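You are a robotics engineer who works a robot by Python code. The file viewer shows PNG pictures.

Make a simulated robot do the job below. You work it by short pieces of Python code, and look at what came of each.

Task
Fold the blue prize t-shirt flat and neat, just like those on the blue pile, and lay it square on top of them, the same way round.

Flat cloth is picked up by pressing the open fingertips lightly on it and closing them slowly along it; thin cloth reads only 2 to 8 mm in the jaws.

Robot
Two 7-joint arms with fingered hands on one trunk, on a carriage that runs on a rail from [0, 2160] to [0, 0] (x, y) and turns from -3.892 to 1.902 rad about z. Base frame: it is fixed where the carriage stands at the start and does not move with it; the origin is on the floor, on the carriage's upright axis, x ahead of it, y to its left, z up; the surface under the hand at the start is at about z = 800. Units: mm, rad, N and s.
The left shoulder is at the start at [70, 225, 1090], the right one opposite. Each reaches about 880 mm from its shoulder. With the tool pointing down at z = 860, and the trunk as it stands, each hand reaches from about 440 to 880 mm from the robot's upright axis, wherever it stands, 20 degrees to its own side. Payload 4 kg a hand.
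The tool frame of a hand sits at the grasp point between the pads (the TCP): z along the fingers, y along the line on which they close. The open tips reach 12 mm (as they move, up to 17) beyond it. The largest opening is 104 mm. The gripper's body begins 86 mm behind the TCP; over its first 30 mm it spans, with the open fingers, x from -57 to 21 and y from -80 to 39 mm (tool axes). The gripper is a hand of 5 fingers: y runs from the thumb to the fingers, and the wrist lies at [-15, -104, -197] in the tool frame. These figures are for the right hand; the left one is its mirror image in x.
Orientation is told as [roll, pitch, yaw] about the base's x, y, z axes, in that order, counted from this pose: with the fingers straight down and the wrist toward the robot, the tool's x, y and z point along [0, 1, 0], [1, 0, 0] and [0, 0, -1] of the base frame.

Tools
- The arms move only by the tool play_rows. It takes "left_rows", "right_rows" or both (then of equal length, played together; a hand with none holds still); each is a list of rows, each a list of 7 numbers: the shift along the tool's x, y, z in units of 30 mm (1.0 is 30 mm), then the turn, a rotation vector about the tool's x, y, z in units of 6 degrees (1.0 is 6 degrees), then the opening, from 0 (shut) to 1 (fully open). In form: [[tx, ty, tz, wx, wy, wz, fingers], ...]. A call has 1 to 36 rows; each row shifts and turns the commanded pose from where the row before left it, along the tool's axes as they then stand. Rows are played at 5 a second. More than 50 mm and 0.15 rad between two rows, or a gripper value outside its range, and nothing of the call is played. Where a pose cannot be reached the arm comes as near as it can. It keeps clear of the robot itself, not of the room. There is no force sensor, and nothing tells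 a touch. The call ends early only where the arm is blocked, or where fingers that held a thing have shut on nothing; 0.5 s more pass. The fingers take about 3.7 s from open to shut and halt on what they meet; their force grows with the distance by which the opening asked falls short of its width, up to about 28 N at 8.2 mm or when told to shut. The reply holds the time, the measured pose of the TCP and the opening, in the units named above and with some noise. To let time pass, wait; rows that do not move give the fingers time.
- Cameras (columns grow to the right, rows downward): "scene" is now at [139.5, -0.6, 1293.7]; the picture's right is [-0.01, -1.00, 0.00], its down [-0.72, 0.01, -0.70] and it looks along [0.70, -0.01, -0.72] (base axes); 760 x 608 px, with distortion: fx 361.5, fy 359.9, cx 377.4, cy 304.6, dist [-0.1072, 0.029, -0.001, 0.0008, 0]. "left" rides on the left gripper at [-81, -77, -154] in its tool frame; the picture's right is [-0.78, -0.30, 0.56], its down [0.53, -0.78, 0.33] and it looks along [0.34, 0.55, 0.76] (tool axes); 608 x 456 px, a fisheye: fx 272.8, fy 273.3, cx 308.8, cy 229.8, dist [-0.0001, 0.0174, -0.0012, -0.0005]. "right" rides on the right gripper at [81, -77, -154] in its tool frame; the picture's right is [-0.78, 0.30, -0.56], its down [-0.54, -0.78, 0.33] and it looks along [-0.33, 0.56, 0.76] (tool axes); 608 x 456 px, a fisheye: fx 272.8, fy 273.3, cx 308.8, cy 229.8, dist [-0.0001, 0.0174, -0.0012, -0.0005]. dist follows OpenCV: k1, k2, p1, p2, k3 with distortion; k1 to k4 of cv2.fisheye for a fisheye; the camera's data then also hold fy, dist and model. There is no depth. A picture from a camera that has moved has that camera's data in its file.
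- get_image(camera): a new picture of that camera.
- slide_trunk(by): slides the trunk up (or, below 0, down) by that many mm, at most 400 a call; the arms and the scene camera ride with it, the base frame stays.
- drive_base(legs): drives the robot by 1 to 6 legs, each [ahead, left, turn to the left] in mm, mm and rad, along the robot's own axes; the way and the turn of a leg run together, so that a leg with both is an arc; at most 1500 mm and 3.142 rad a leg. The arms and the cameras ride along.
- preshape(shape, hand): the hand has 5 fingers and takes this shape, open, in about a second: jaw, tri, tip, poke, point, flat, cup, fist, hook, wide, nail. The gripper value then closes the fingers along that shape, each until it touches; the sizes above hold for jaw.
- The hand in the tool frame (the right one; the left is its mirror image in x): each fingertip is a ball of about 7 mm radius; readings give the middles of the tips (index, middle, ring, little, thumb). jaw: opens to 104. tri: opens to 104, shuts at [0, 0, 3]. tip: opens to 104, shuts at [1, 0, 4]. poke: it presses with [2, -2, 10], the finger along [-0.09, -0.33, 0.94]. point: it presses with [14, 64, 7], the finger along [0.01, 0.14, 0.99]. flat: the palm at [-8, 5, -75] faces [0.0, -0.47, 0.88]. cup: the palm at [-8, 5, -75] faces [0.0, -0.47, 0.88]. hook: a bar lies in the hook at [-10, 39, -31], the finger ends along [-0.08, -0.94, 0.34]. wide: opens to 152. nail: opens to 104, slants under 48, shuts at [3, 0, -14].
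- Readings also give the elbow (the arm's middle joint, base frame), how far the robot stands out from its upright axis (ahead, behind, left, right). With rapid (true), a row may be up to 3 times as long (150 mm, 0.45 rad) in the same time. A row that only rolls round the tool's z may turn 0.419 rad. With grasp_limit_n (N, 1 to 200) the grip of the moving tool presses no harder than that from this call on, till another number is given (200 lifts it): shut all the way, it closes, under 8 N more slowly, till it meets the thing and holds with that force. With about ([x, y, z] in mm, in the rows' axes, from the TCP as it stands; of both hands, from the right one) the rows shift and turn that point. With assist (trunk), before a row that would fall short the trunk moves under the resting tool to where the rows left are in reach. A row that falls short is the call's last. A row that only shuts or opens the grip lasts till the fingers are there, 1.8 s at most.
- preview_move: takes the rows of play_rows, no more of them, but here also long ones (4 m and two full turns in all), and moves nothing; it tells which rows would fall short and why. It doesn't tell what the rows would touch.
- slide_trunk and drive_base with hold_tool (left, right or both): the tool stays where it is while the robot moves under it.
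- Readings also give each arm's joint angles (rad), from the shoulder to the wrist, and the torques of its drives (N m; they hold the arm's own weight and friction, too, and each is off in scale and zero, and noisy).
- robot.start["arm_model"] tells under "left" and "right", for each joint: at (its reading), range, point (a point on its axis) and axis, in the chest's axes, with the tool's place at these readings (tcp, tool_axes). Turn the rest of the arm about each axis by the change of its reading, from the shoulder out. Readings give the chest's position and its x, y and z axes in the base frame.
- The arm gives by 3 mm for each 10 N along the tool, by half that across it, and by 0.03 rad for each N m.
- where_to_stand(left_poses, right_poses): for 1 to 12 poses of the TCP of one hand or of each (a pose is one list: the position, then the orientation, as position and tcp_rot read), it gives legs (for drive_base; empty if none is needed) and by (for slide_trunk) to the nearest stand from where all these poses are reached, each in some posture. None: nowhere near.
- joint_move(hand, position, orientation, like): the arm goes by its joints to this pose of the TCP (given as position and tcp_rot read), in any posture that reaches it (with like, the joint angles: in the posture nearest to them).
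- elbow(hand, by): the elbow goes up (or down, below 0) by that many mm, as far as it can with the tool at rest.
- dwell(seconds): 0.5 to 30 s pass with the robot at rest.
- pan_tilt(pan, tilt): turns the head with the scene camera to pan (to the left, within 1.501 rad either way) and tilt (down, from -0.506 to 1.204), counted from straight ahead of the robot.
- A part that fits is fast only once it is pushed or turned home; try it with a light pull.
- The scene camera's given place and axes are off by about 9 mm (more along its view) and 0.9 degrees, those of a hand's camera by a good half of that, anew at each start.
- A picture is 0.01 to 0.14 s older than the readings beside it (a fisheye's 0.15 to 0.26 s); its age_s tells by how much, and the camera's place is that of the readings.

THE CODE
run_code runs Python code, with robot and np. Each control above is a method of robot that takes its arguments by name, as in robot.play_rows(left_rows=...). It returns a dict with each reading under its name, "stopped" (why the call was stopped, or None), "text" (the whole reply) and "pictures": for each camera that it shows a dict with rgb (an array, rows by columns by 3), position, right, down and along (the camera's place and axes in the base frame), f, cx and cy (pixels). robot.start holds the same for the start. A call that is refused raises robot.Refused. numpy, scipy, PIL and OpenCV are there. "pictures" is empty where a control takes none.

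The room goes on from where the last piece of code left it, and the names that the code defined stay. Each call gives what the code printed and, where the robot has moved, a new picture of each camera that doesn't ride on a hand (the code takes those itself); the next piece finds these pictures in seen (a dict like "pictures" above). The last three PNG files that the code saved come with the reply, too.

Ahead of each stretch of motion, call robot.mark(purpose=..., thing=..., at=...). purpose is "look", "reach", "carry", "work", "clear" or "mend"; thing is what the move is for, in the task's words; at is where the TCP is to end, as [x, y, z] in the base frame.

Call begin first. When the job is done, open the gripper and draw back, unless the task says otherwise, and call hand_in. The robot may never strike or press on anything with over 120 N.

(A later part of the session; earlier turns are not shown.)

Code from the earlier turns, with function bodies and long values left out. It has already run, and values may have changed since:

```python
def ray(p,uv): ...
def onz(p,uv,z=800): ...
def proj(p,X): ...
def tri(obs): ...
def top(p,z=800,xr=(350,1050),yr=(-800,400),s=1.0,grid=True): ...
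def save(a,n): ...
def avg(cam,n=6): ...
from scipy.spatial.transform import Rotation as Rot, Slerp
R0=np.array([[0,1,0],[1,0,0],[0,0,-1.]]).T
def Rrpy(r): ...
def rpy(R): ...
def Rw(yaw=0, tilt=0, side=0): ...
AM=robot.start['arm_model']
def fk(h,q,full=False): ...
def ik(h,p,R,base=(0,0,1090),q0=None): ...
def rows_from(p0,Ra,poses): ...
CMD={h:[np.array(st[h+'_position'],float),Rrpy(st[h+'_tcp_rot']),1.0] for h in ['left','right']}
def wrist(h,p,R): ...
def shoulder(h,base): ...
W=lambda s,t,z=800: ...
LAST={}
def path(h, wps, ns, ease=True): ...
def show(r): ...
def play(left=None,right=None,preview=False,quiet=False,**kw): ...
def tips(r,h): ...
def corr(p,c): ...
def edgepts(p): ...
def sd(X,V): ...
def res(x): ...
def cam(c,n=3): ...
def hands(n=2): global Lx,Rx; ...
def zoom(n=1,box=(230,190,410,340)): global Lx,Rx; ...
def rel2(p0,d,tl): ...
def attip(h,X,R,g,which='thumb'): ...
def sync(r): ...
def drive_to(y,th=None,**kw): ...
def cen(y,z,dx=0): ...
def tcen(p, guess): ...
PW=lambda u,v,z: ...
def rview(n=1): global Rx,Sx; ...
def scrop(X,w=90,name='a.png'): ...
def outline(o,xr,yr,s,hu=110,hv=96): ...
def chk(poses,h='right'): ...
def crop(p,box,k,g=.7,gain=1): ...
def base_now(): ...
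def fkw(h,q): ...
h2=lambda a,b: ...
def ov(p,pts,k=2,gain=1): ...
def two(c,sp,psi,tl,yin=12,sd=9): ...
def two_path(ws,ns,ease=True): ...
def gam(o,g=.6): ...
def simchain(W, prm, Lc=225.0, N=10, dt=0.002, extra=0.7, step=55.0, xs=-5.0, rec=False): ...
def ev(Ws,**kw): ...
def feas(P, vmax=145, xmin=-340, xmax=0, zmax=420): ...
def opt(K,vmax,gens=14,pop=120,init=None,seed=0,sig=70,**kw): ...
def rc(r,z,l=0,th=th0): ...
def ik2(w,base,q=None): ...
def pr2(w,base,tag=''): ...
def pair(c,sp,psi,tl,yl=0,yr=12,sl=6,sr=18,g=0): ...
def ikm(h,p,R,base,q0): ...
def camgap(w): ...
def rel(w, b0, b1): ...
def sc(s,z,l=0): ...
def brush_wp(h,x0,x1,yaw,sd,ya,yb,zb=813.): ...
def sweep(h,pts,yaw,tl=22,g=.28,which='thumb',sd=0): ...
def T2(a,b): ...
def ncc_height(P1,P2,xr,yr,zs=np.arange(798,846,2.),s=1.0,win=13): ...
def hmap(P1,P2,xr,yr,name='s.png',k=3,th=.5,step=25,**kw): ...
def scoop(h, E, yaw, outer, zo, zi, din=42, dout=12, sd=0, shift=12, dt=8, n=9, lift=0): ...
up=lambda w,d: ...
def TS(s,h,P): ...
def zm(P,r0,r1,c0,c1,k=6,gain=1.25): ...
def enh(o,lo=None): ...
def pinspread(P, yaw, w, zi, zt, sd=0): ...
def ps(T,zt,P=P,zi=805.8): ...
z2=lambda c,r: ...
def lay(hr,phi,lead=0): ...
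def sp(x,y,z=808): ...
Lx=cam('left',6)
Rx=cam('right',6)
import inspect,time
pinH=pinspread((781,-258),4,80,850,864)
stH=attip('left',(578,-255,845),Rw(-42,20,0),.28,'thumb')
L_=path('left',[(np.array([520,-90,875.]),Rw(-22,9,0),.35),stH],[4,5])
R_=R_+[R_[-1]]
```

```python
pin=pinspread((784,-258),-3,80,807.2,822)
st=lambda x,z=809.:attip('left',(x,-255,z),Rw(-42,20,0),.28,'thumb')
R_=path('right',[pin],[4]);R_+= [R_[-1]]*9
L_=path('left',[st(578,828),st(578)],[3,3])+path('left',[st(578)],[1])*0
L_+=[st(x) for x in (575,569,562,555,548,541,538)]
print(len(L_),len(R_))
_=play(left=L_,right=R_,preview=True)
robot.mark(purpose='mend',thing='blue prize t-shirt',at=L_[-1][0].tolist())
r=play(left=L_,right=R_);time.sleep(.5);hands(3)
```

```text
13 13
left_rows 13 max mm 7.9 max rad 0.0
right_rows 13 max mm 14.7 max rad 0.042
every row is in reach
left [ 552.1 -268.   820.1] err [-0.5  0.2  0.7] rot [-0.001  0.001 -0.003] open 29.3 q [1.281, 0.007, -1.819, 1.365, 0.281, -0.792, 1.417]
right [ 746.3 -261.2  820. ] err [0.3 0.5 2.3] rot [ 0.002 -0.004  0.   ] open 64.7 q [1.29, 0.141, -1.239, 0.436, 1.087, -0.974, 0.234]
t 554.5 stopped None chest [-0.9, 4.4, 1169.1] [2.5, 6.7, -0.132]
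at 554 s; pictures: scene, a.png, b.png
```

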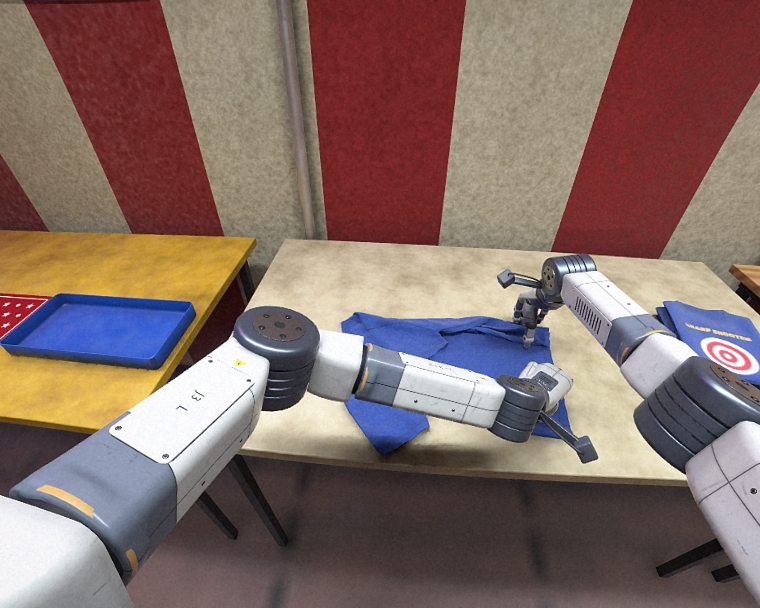

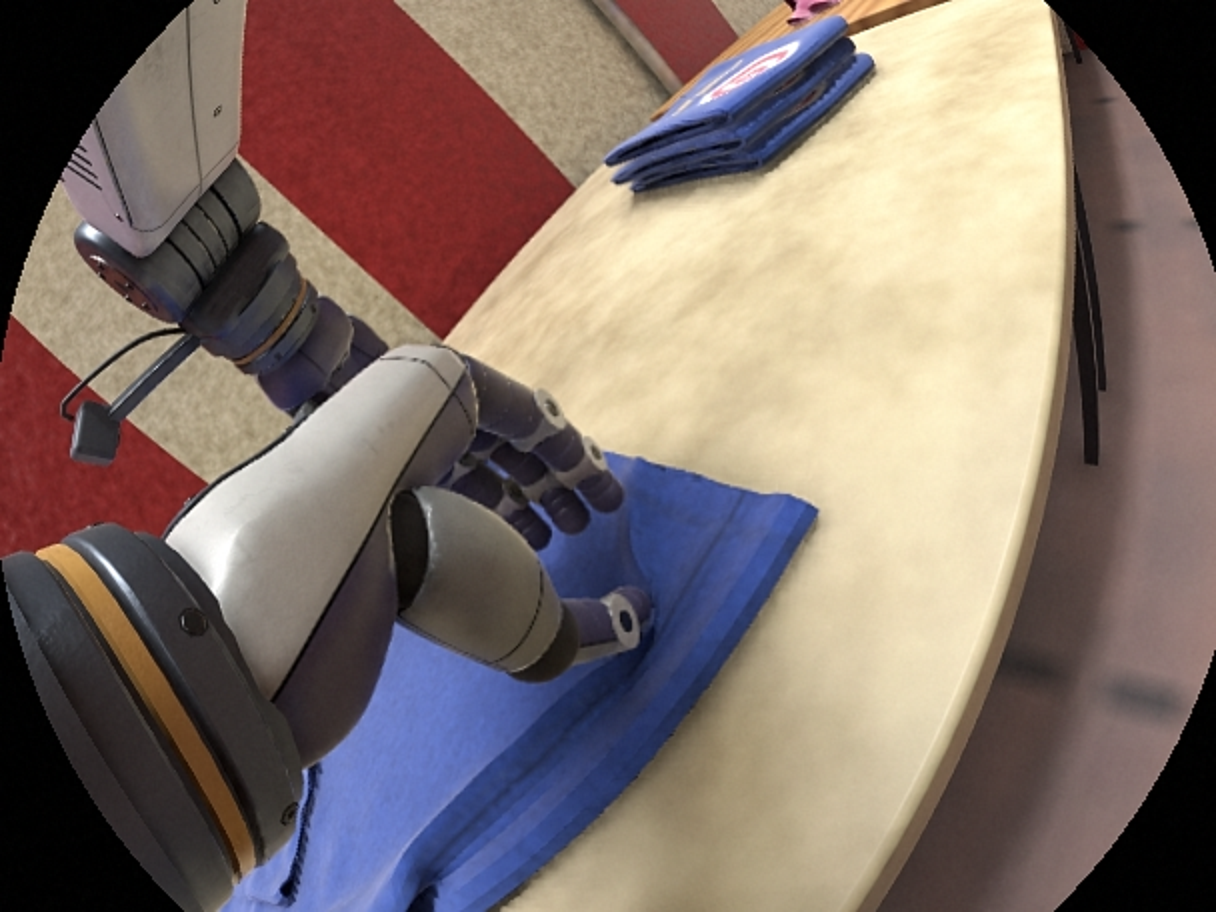

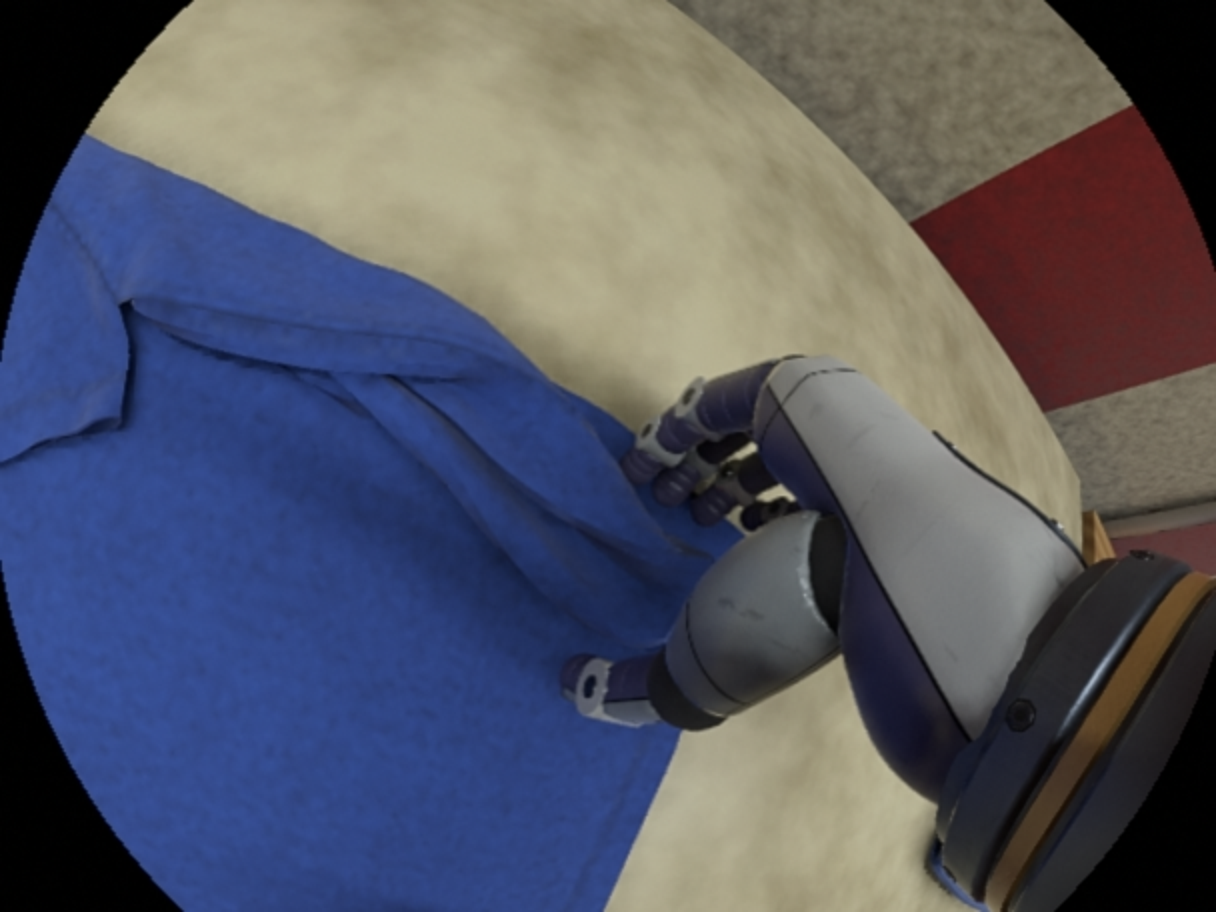

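```python
hands(5)
save((np.clip(top(Lx,806,(460,660),(-340,-60),4)/255.*1.15,0,1)*255).astype(np.uint8),'a.png')
save((np.clip(top(Rx,812,(620,820),(-340,-60),4)/255.*1.6,0,1)*255).astype(np.uint8),'b.png')
print(tips(r,'left').round(1),tips(r,'right').round(1))
```

```text
[[ 563.3 -286.1  823.4]
 [ 575.4 -274.8  823.6]
 [ 585.5 -262.4  827.3]
 [ 593.9 -249.   839.3]
 [ 536.8 -254.5  810. ]] [[ 785.7 -256.7  809.6]
 [ 784.7 -273.5  809.3]
 [ 782.6 -291.4  812.1]
 [ 785.7 -306.6  824.7]
 [ 705.5 -259.1  823.9]]
at 554 s; pictures: a.png, b.png
```

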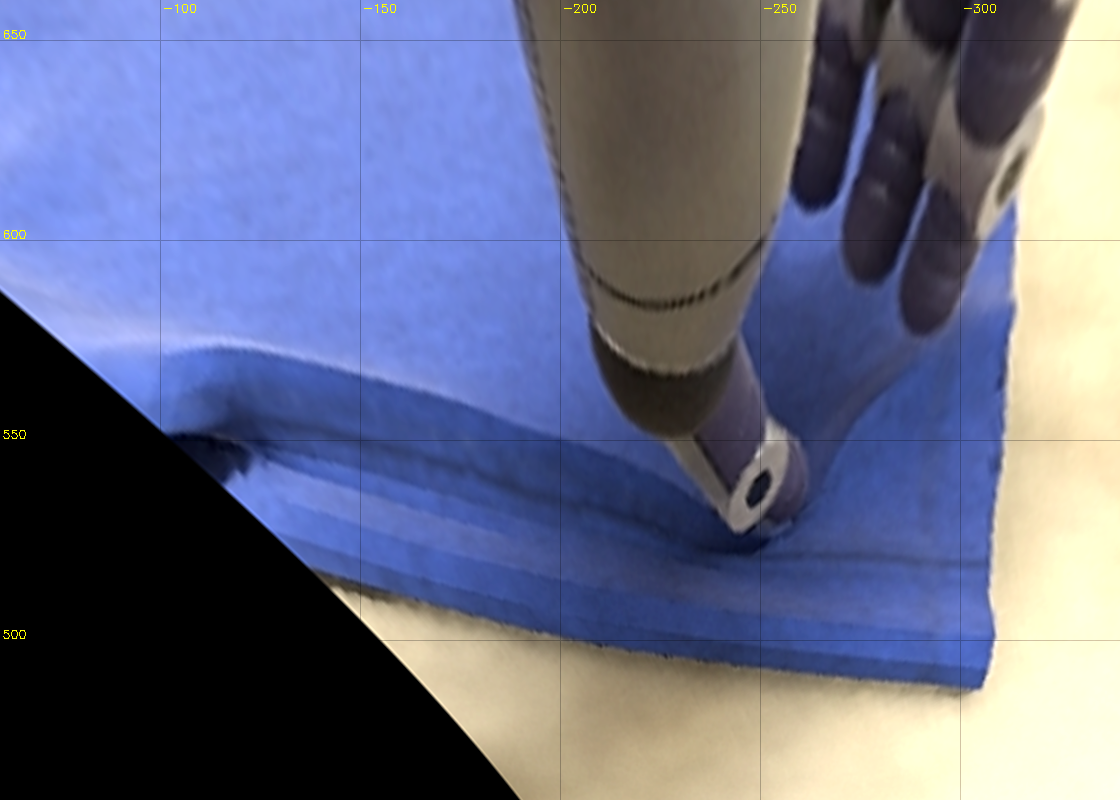

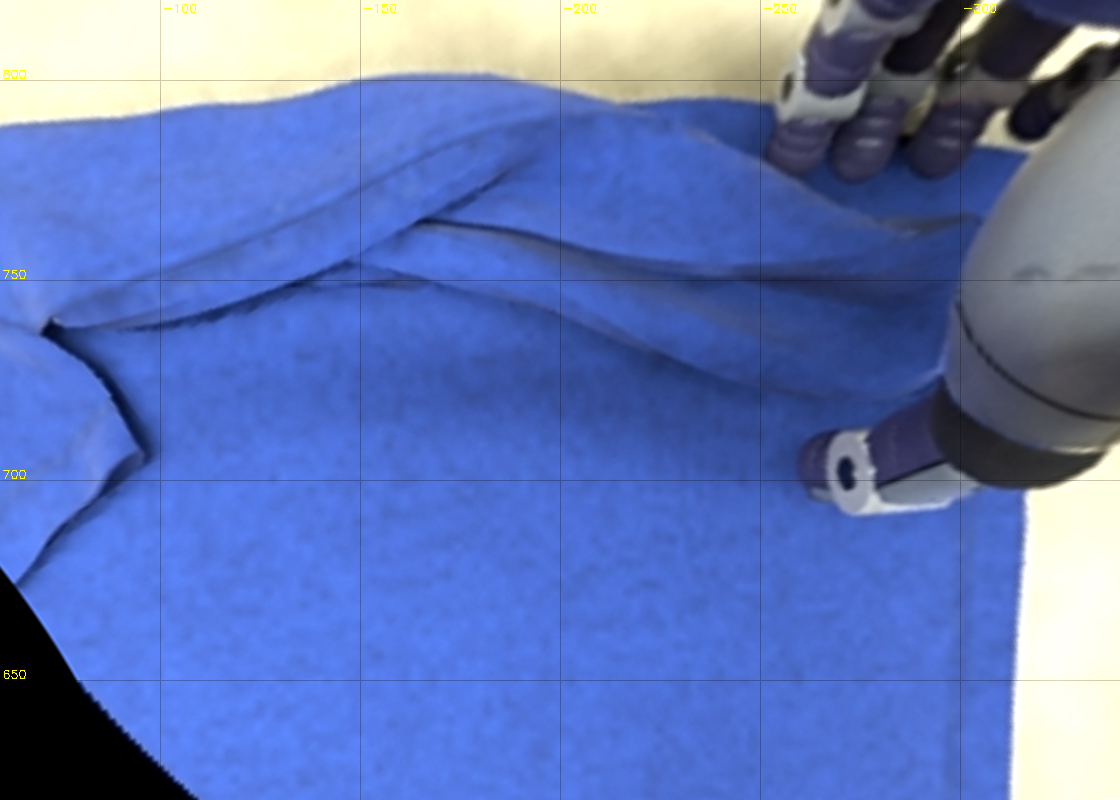

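```python
L_=[st(x,807.6) for x in (537,533,528,523,518,515)]
robot.mark(purpose='mend',thing='blue prize t-shirt',at=L_[-1][0].tolist())
r=play(left=L_);time.sleep(.5);hands(4)
save((np.clip(top(Lx,806,(440,660),(-340,-60),4)/255.*1.15,0,1)*255).astype(np.uint8),'a.png')
save((np.clip(top(Rx,812,(620,820),(-340,-60),4)/255.*1.6,0,1)*255).astype(np.uint8),'b.png')
print(tips(r,'left').round(1))
```

```text
left [ 529.1 -268.3  819.4] err [-0.5 -0.1  1.4] rot [ 0.     0.    -0.002] open 31.3 q [1.269, 0.009, -1.826, 1.433, 0.244, -0.857, 1.454]
right [ 746.3 -261.   820. ] err [0.3 0.7 2.3] rot [ 0.002 -0.004  0.001] open 64.4 q [1.288, 0.14, -1.239, 0.431, 1.087, -0.972, 0.23]
t 556.1 stopped None chest [-0.9, 4.4, 1170.0] [2.5, 6.7, -0.132]
[[ 540.3 -286.4  822.7]
 [ 552.4 -275.1  822.9]
 [ 562.5 -262.6  826.6]
 [ 570.9 -249.3  838.7]
 [ 514.3 -254.7  810. ]]
at 556 s; pictures: scene, a.png, b.png
```

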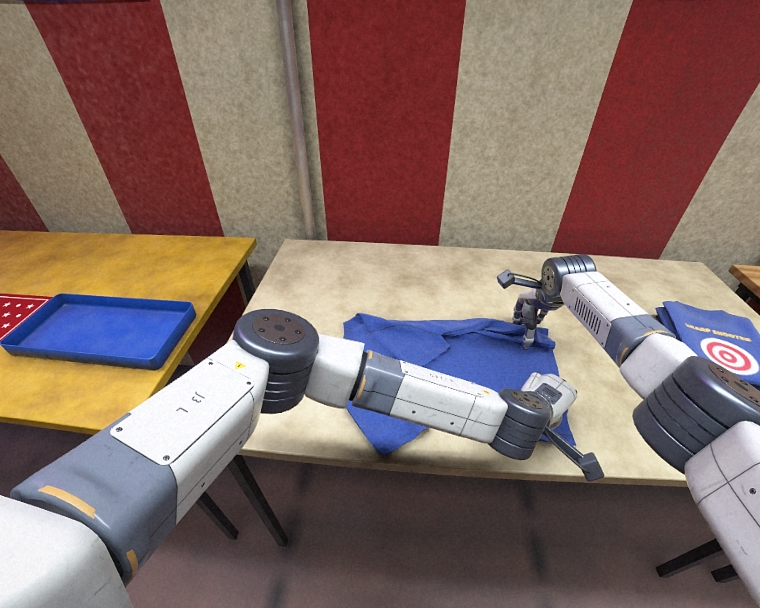

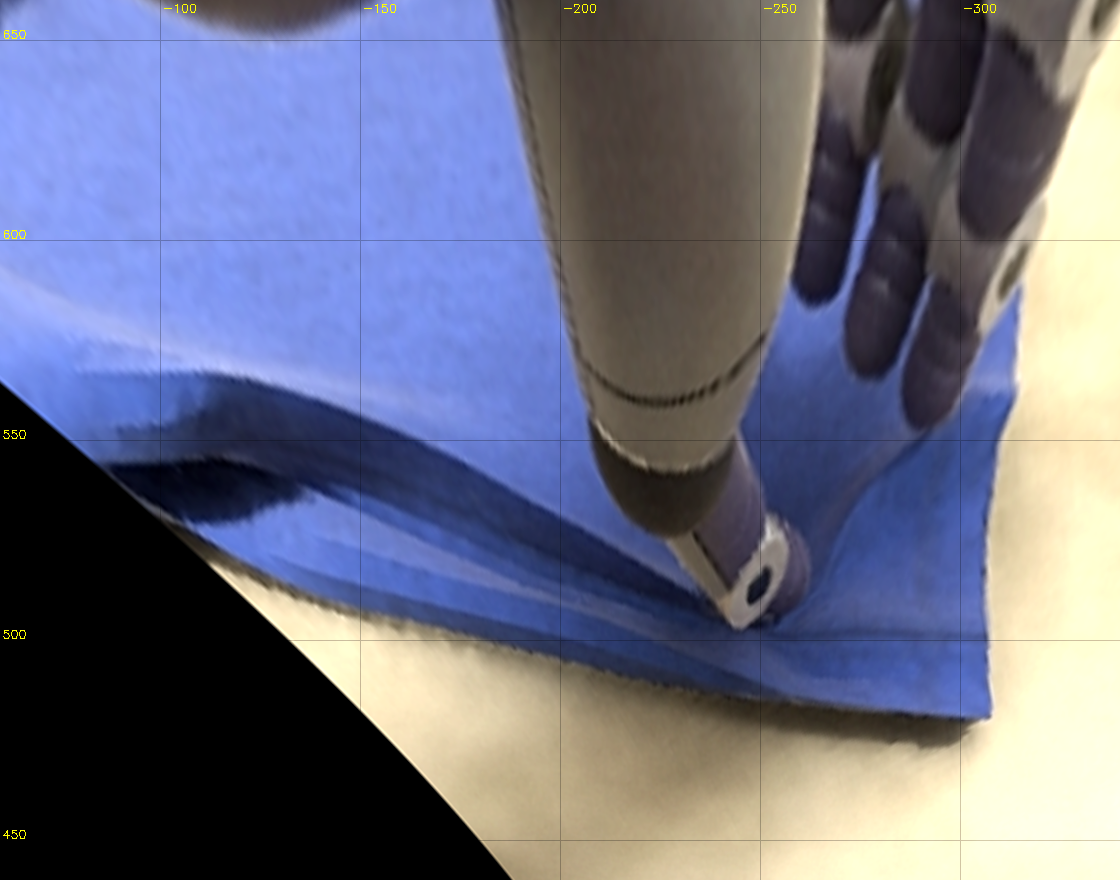

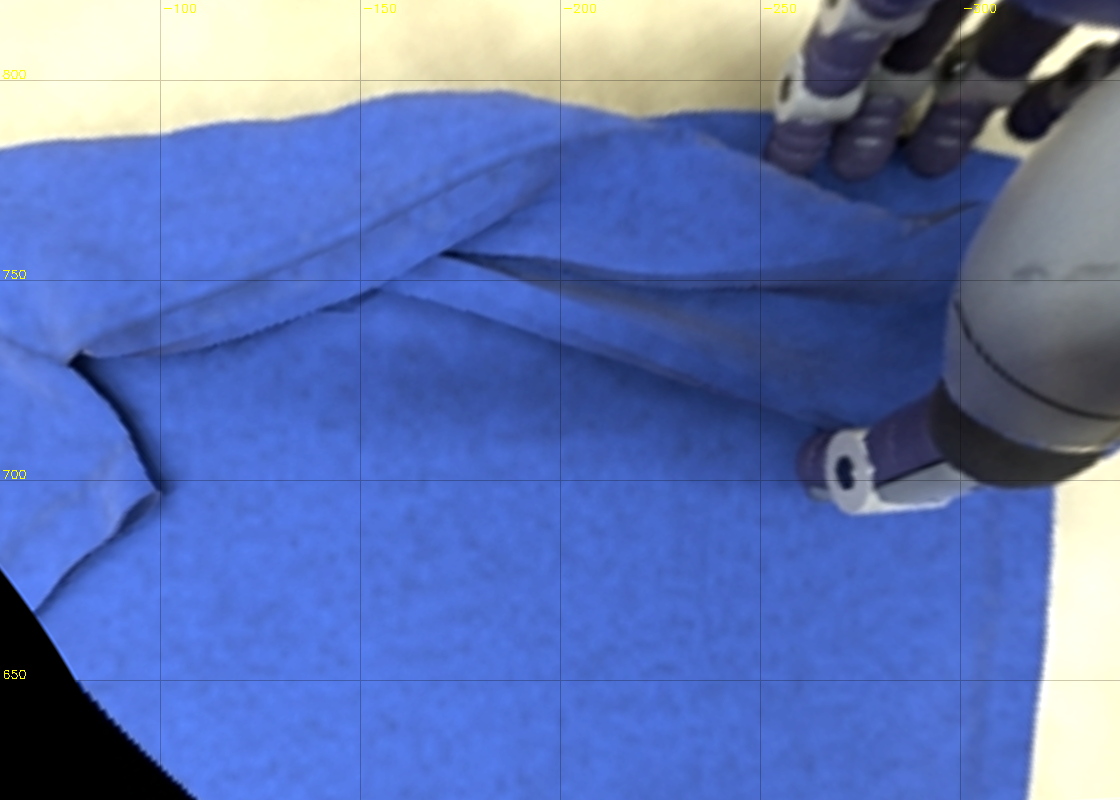

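```python
L_=[st(x,807.6) for x in (513,508,502,496,491,488)]
print(chk(L_,'left'))
robot.mark(purpose='mend',thing='blue prize t-shirt',at=L_[-1][0].tolist())
r=play(left=L_);time.sleep(.5);hands(4)
save((np.clip(top(Lx,806,(440,660),(-340,-60),4)/255.*1.15,0,1)*255).astype(np.uint8),'s.png')
print(tips(r,'left').round(1))
```

```text
every row is in reach
left [ 501.8 -267.8  819.8] err [-0.8  0.4  1.8] rot [ 0.     0.    -0.004] open 31.0 q [1.246, 0.014, -1.819, 1.513, 0.209, -0.937, 1.47]
right [ 746.4 -260.8  820.2] err [0.4 0.9 2.5] rot [ 0.002 -0.004  0.001] open 64.4 q [1.29, 0.14, -1.239, 0.433, 1.087, -0.972, 0.232]
t 558.0 stopped None chest [-0.8, 4.4, 1170.0] [2.5, 6.7, -0.132]
[[ 512.9 -285.9  823.1]
 [ 525.1 -274.6  823.3]
 [ 535.2 -262.2  827. ]
 [ 543.6 -248.9  839.1]
 [ 486.4 -253.9  809. ]]
at 558 s; pictures: scene, a.png, b.png, s.png
```

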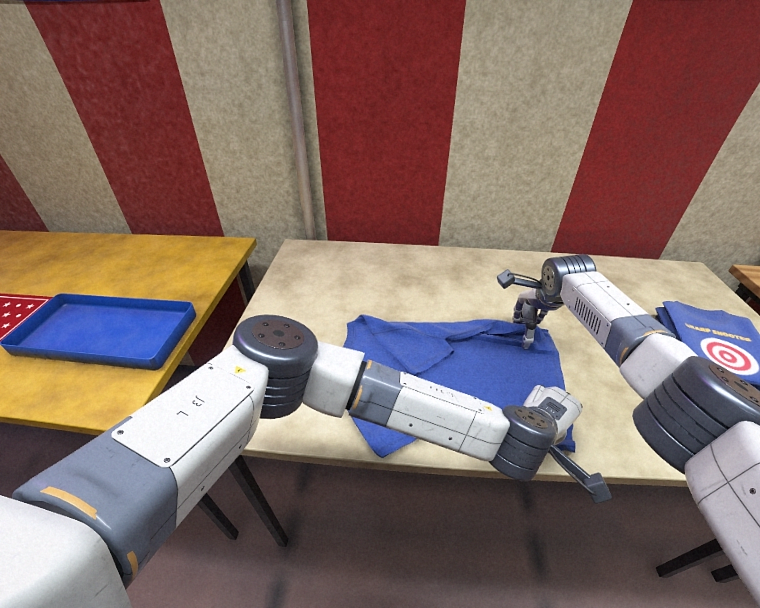

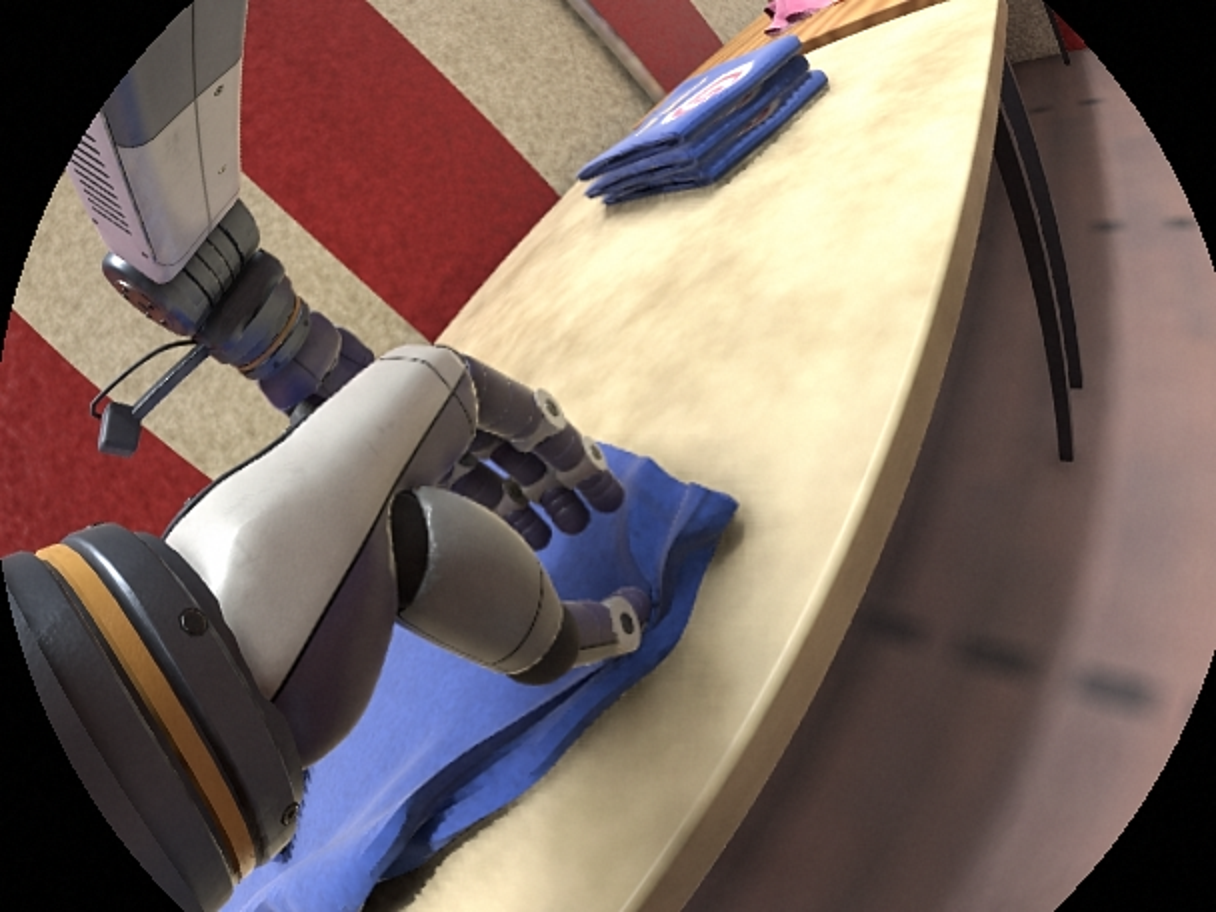

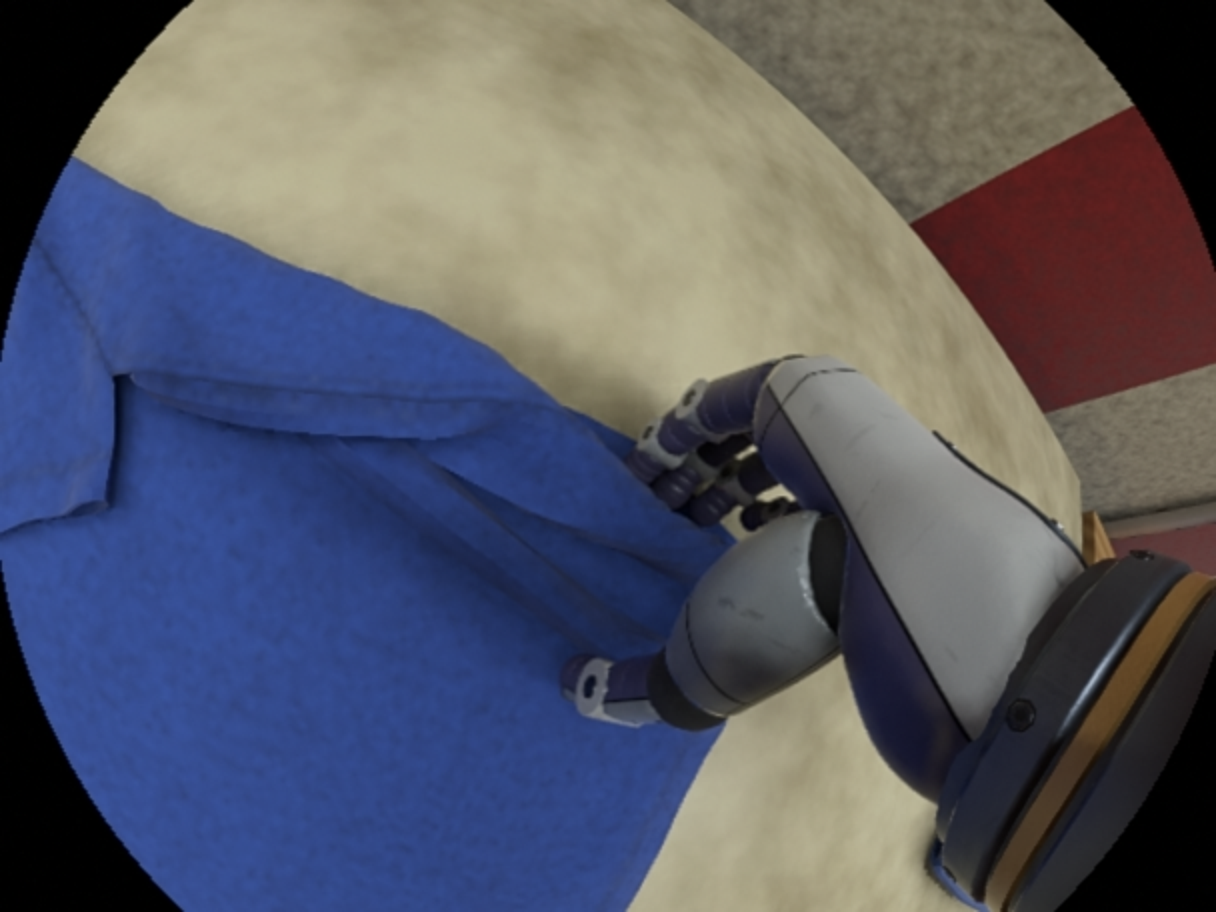

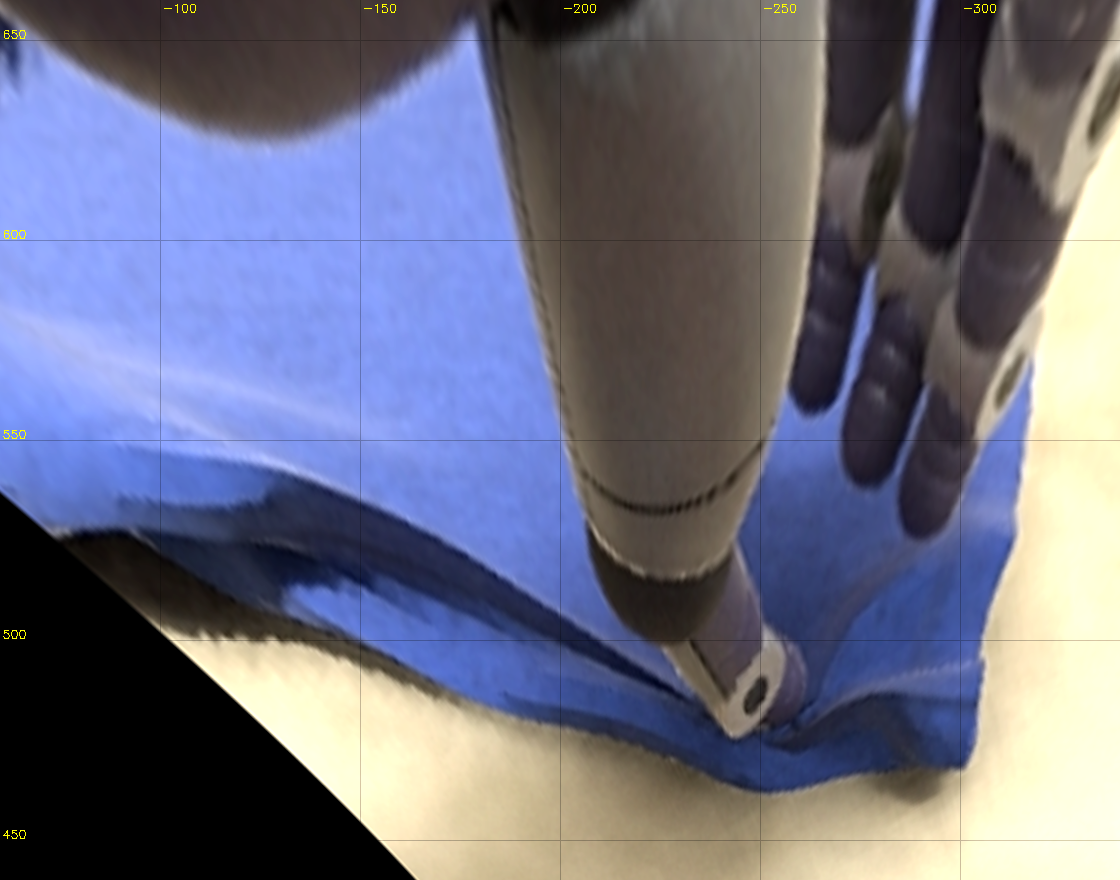

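```python
w1=up(CMD['left'],[-2,2,25]);w2=(np.array([505,-120,880.]),Rw(-20,6,0),.4)
L_=path('left',[w1,w2],[2,6]);print(chk(L_,'left'))
robot.mark(purpose='mend',thing='blue prize t-shirt',at=L_[-1][0].tolist())
r=play(left=L_);time.sleep(.5);hands(4);S=cam('scene',4)
Z,C=hmap(Lx,Rx,(440,820),(-350,60),k=3,step=14)
```

```text
every row is in reach
left [ 504.4 -119.1  880.5] err [-0.6  0.9  0.5] rot [-0.001 -0.003  0.002] open 41.2 q [1.389, 0.29, -1.705, 1.89, 0.586, -1.374, 1.536]
right [ 746.8 -261.5  819.8] err [0.8 0.2 2.1] rot [ 0.002 -0.006  0.   ] open 63.5 q [1.29, 0.14, -1.239, 0.431, 1.087, -0.97, 0.232]
t 560.3 stopped None chest [-0.4, 4.1, 1170.0] [2.5, 6.7, -0.132]
at 560 s; pictures: scene, a.png, b.png, s.png
```

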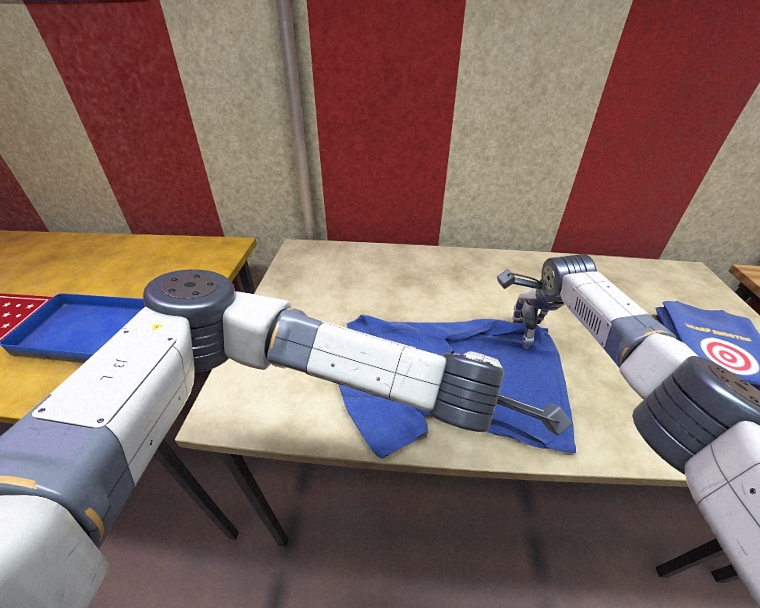

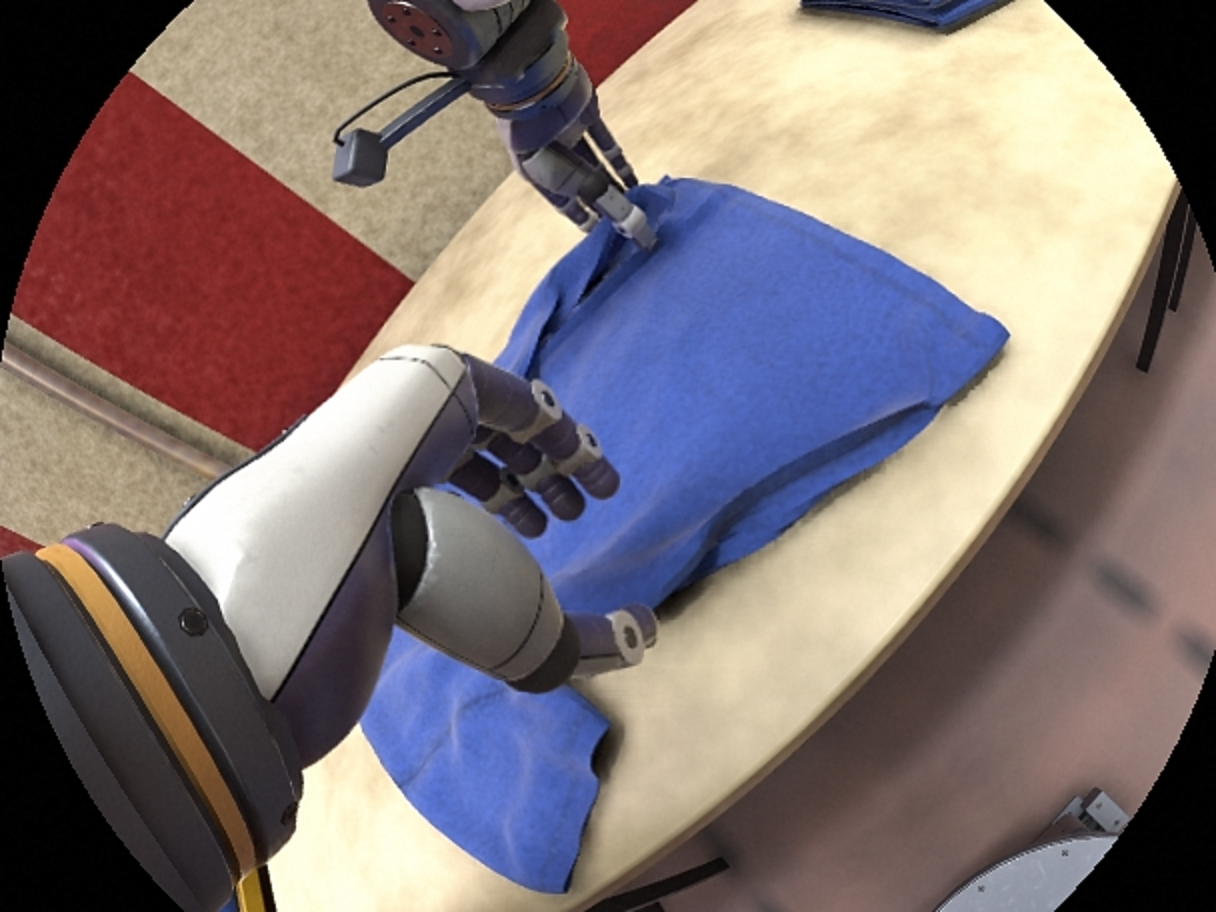

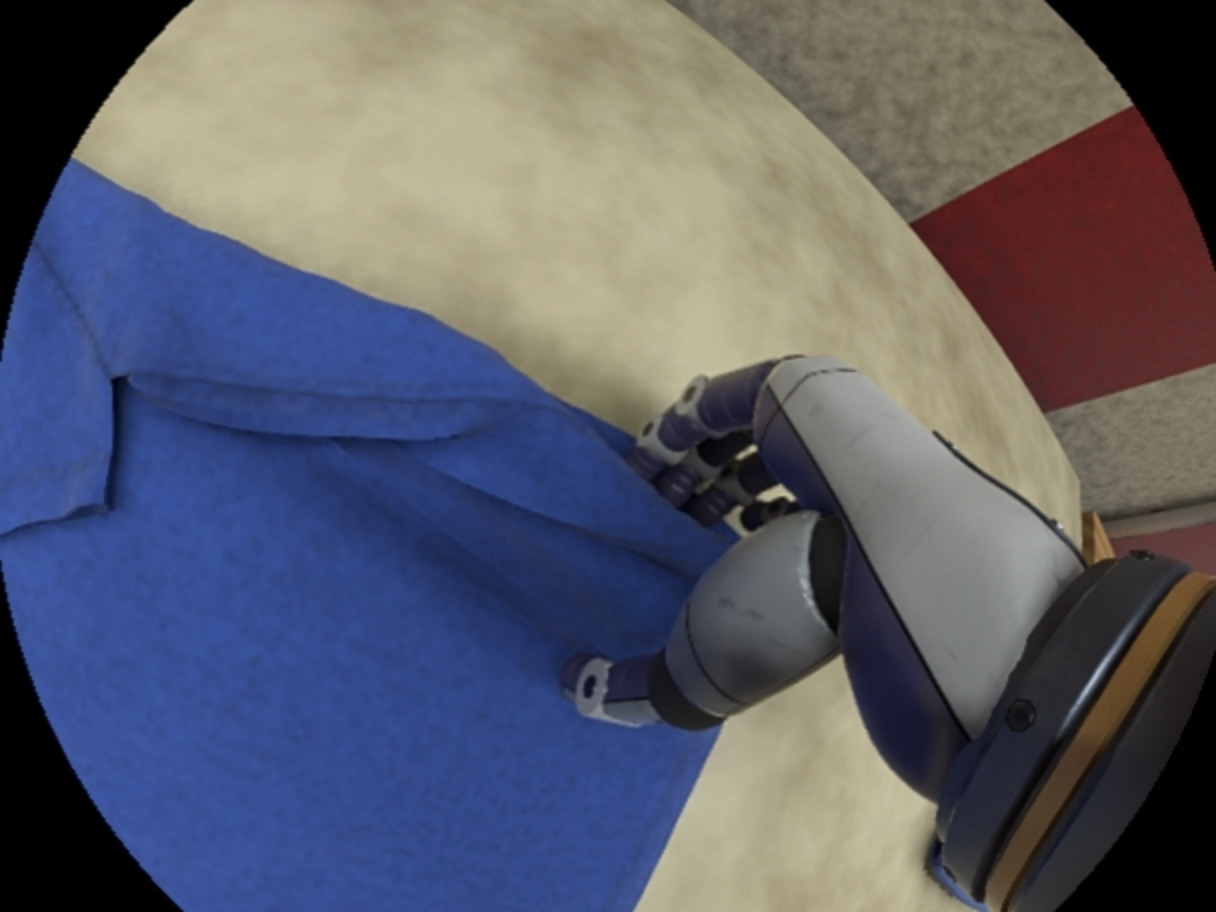

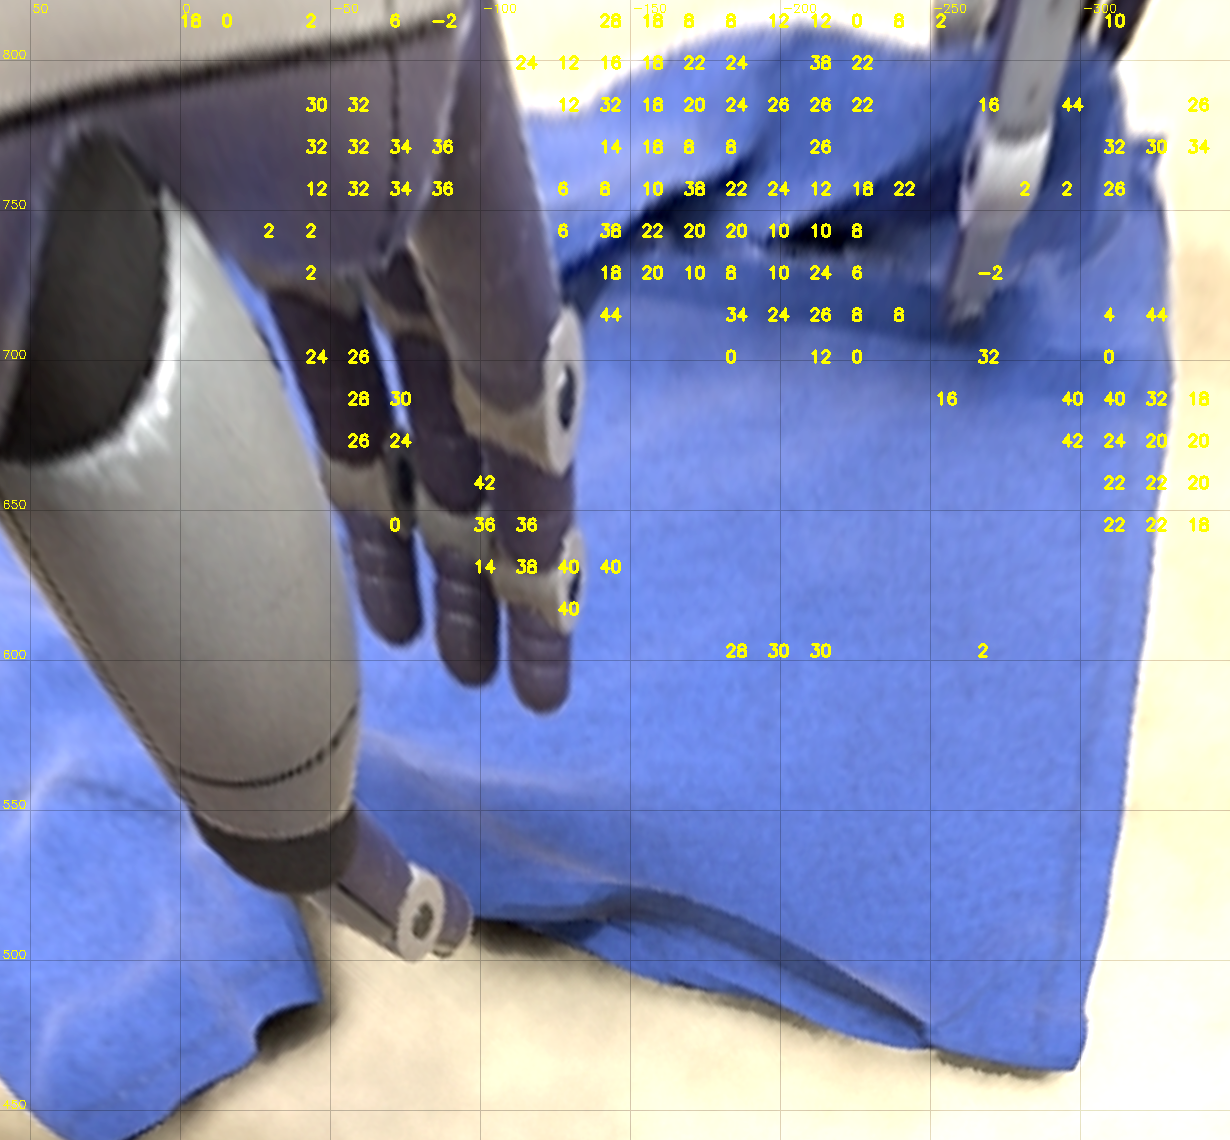

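```python
R_=path('right',[up(CMD['right'],[0,0,30]),(np.array([690,-330,900.]),Rw(-10,0,0),.45)],[3,5])
L_=path('left',[(np.array([500,10,885.]),Rw(-8,3,0),.43)],[8])
_=play(left=L_,right=R_,preview=True)
robot.mark(purpose='mend',thing='blue prize t-shirt',at=R_[-1][0].tolist())
r=play(left=L_,right=R_);time.sleep(.5);hands(4);S=cam('scene',4)
Z,C=hmap(Rx,S,(420,840),(-360,120),k=2,step=18)
```

```text
left_rows 8 max mm 20.0 max rad 0.033
right_rows 8 max mm 29.0 max rad 0.052
every row is in reach
left [499.6  10.  884.9] err [-0.4  0.  -0.1] rot [ 0.004 -0.     0.002] open 44.4 q [1.389, 0.609, -1.689, 2.14, 0.623, -1.478, 1.616]
right [ 689.7 -329.8  900.5] err [-0.3  0.2  0.5] rot [ 0.002 -0.     0.004] open 45.2 q [1.279, 0.637, -1.285, 1.255, 0.911, -1.086, 0.717]
t 562.4 stopped None chest [0.0, 4.2, 1169.7] [2.4, 6.7, -0.132]
at 562 s; pictures: scene, a.png, b.png, s.png
```

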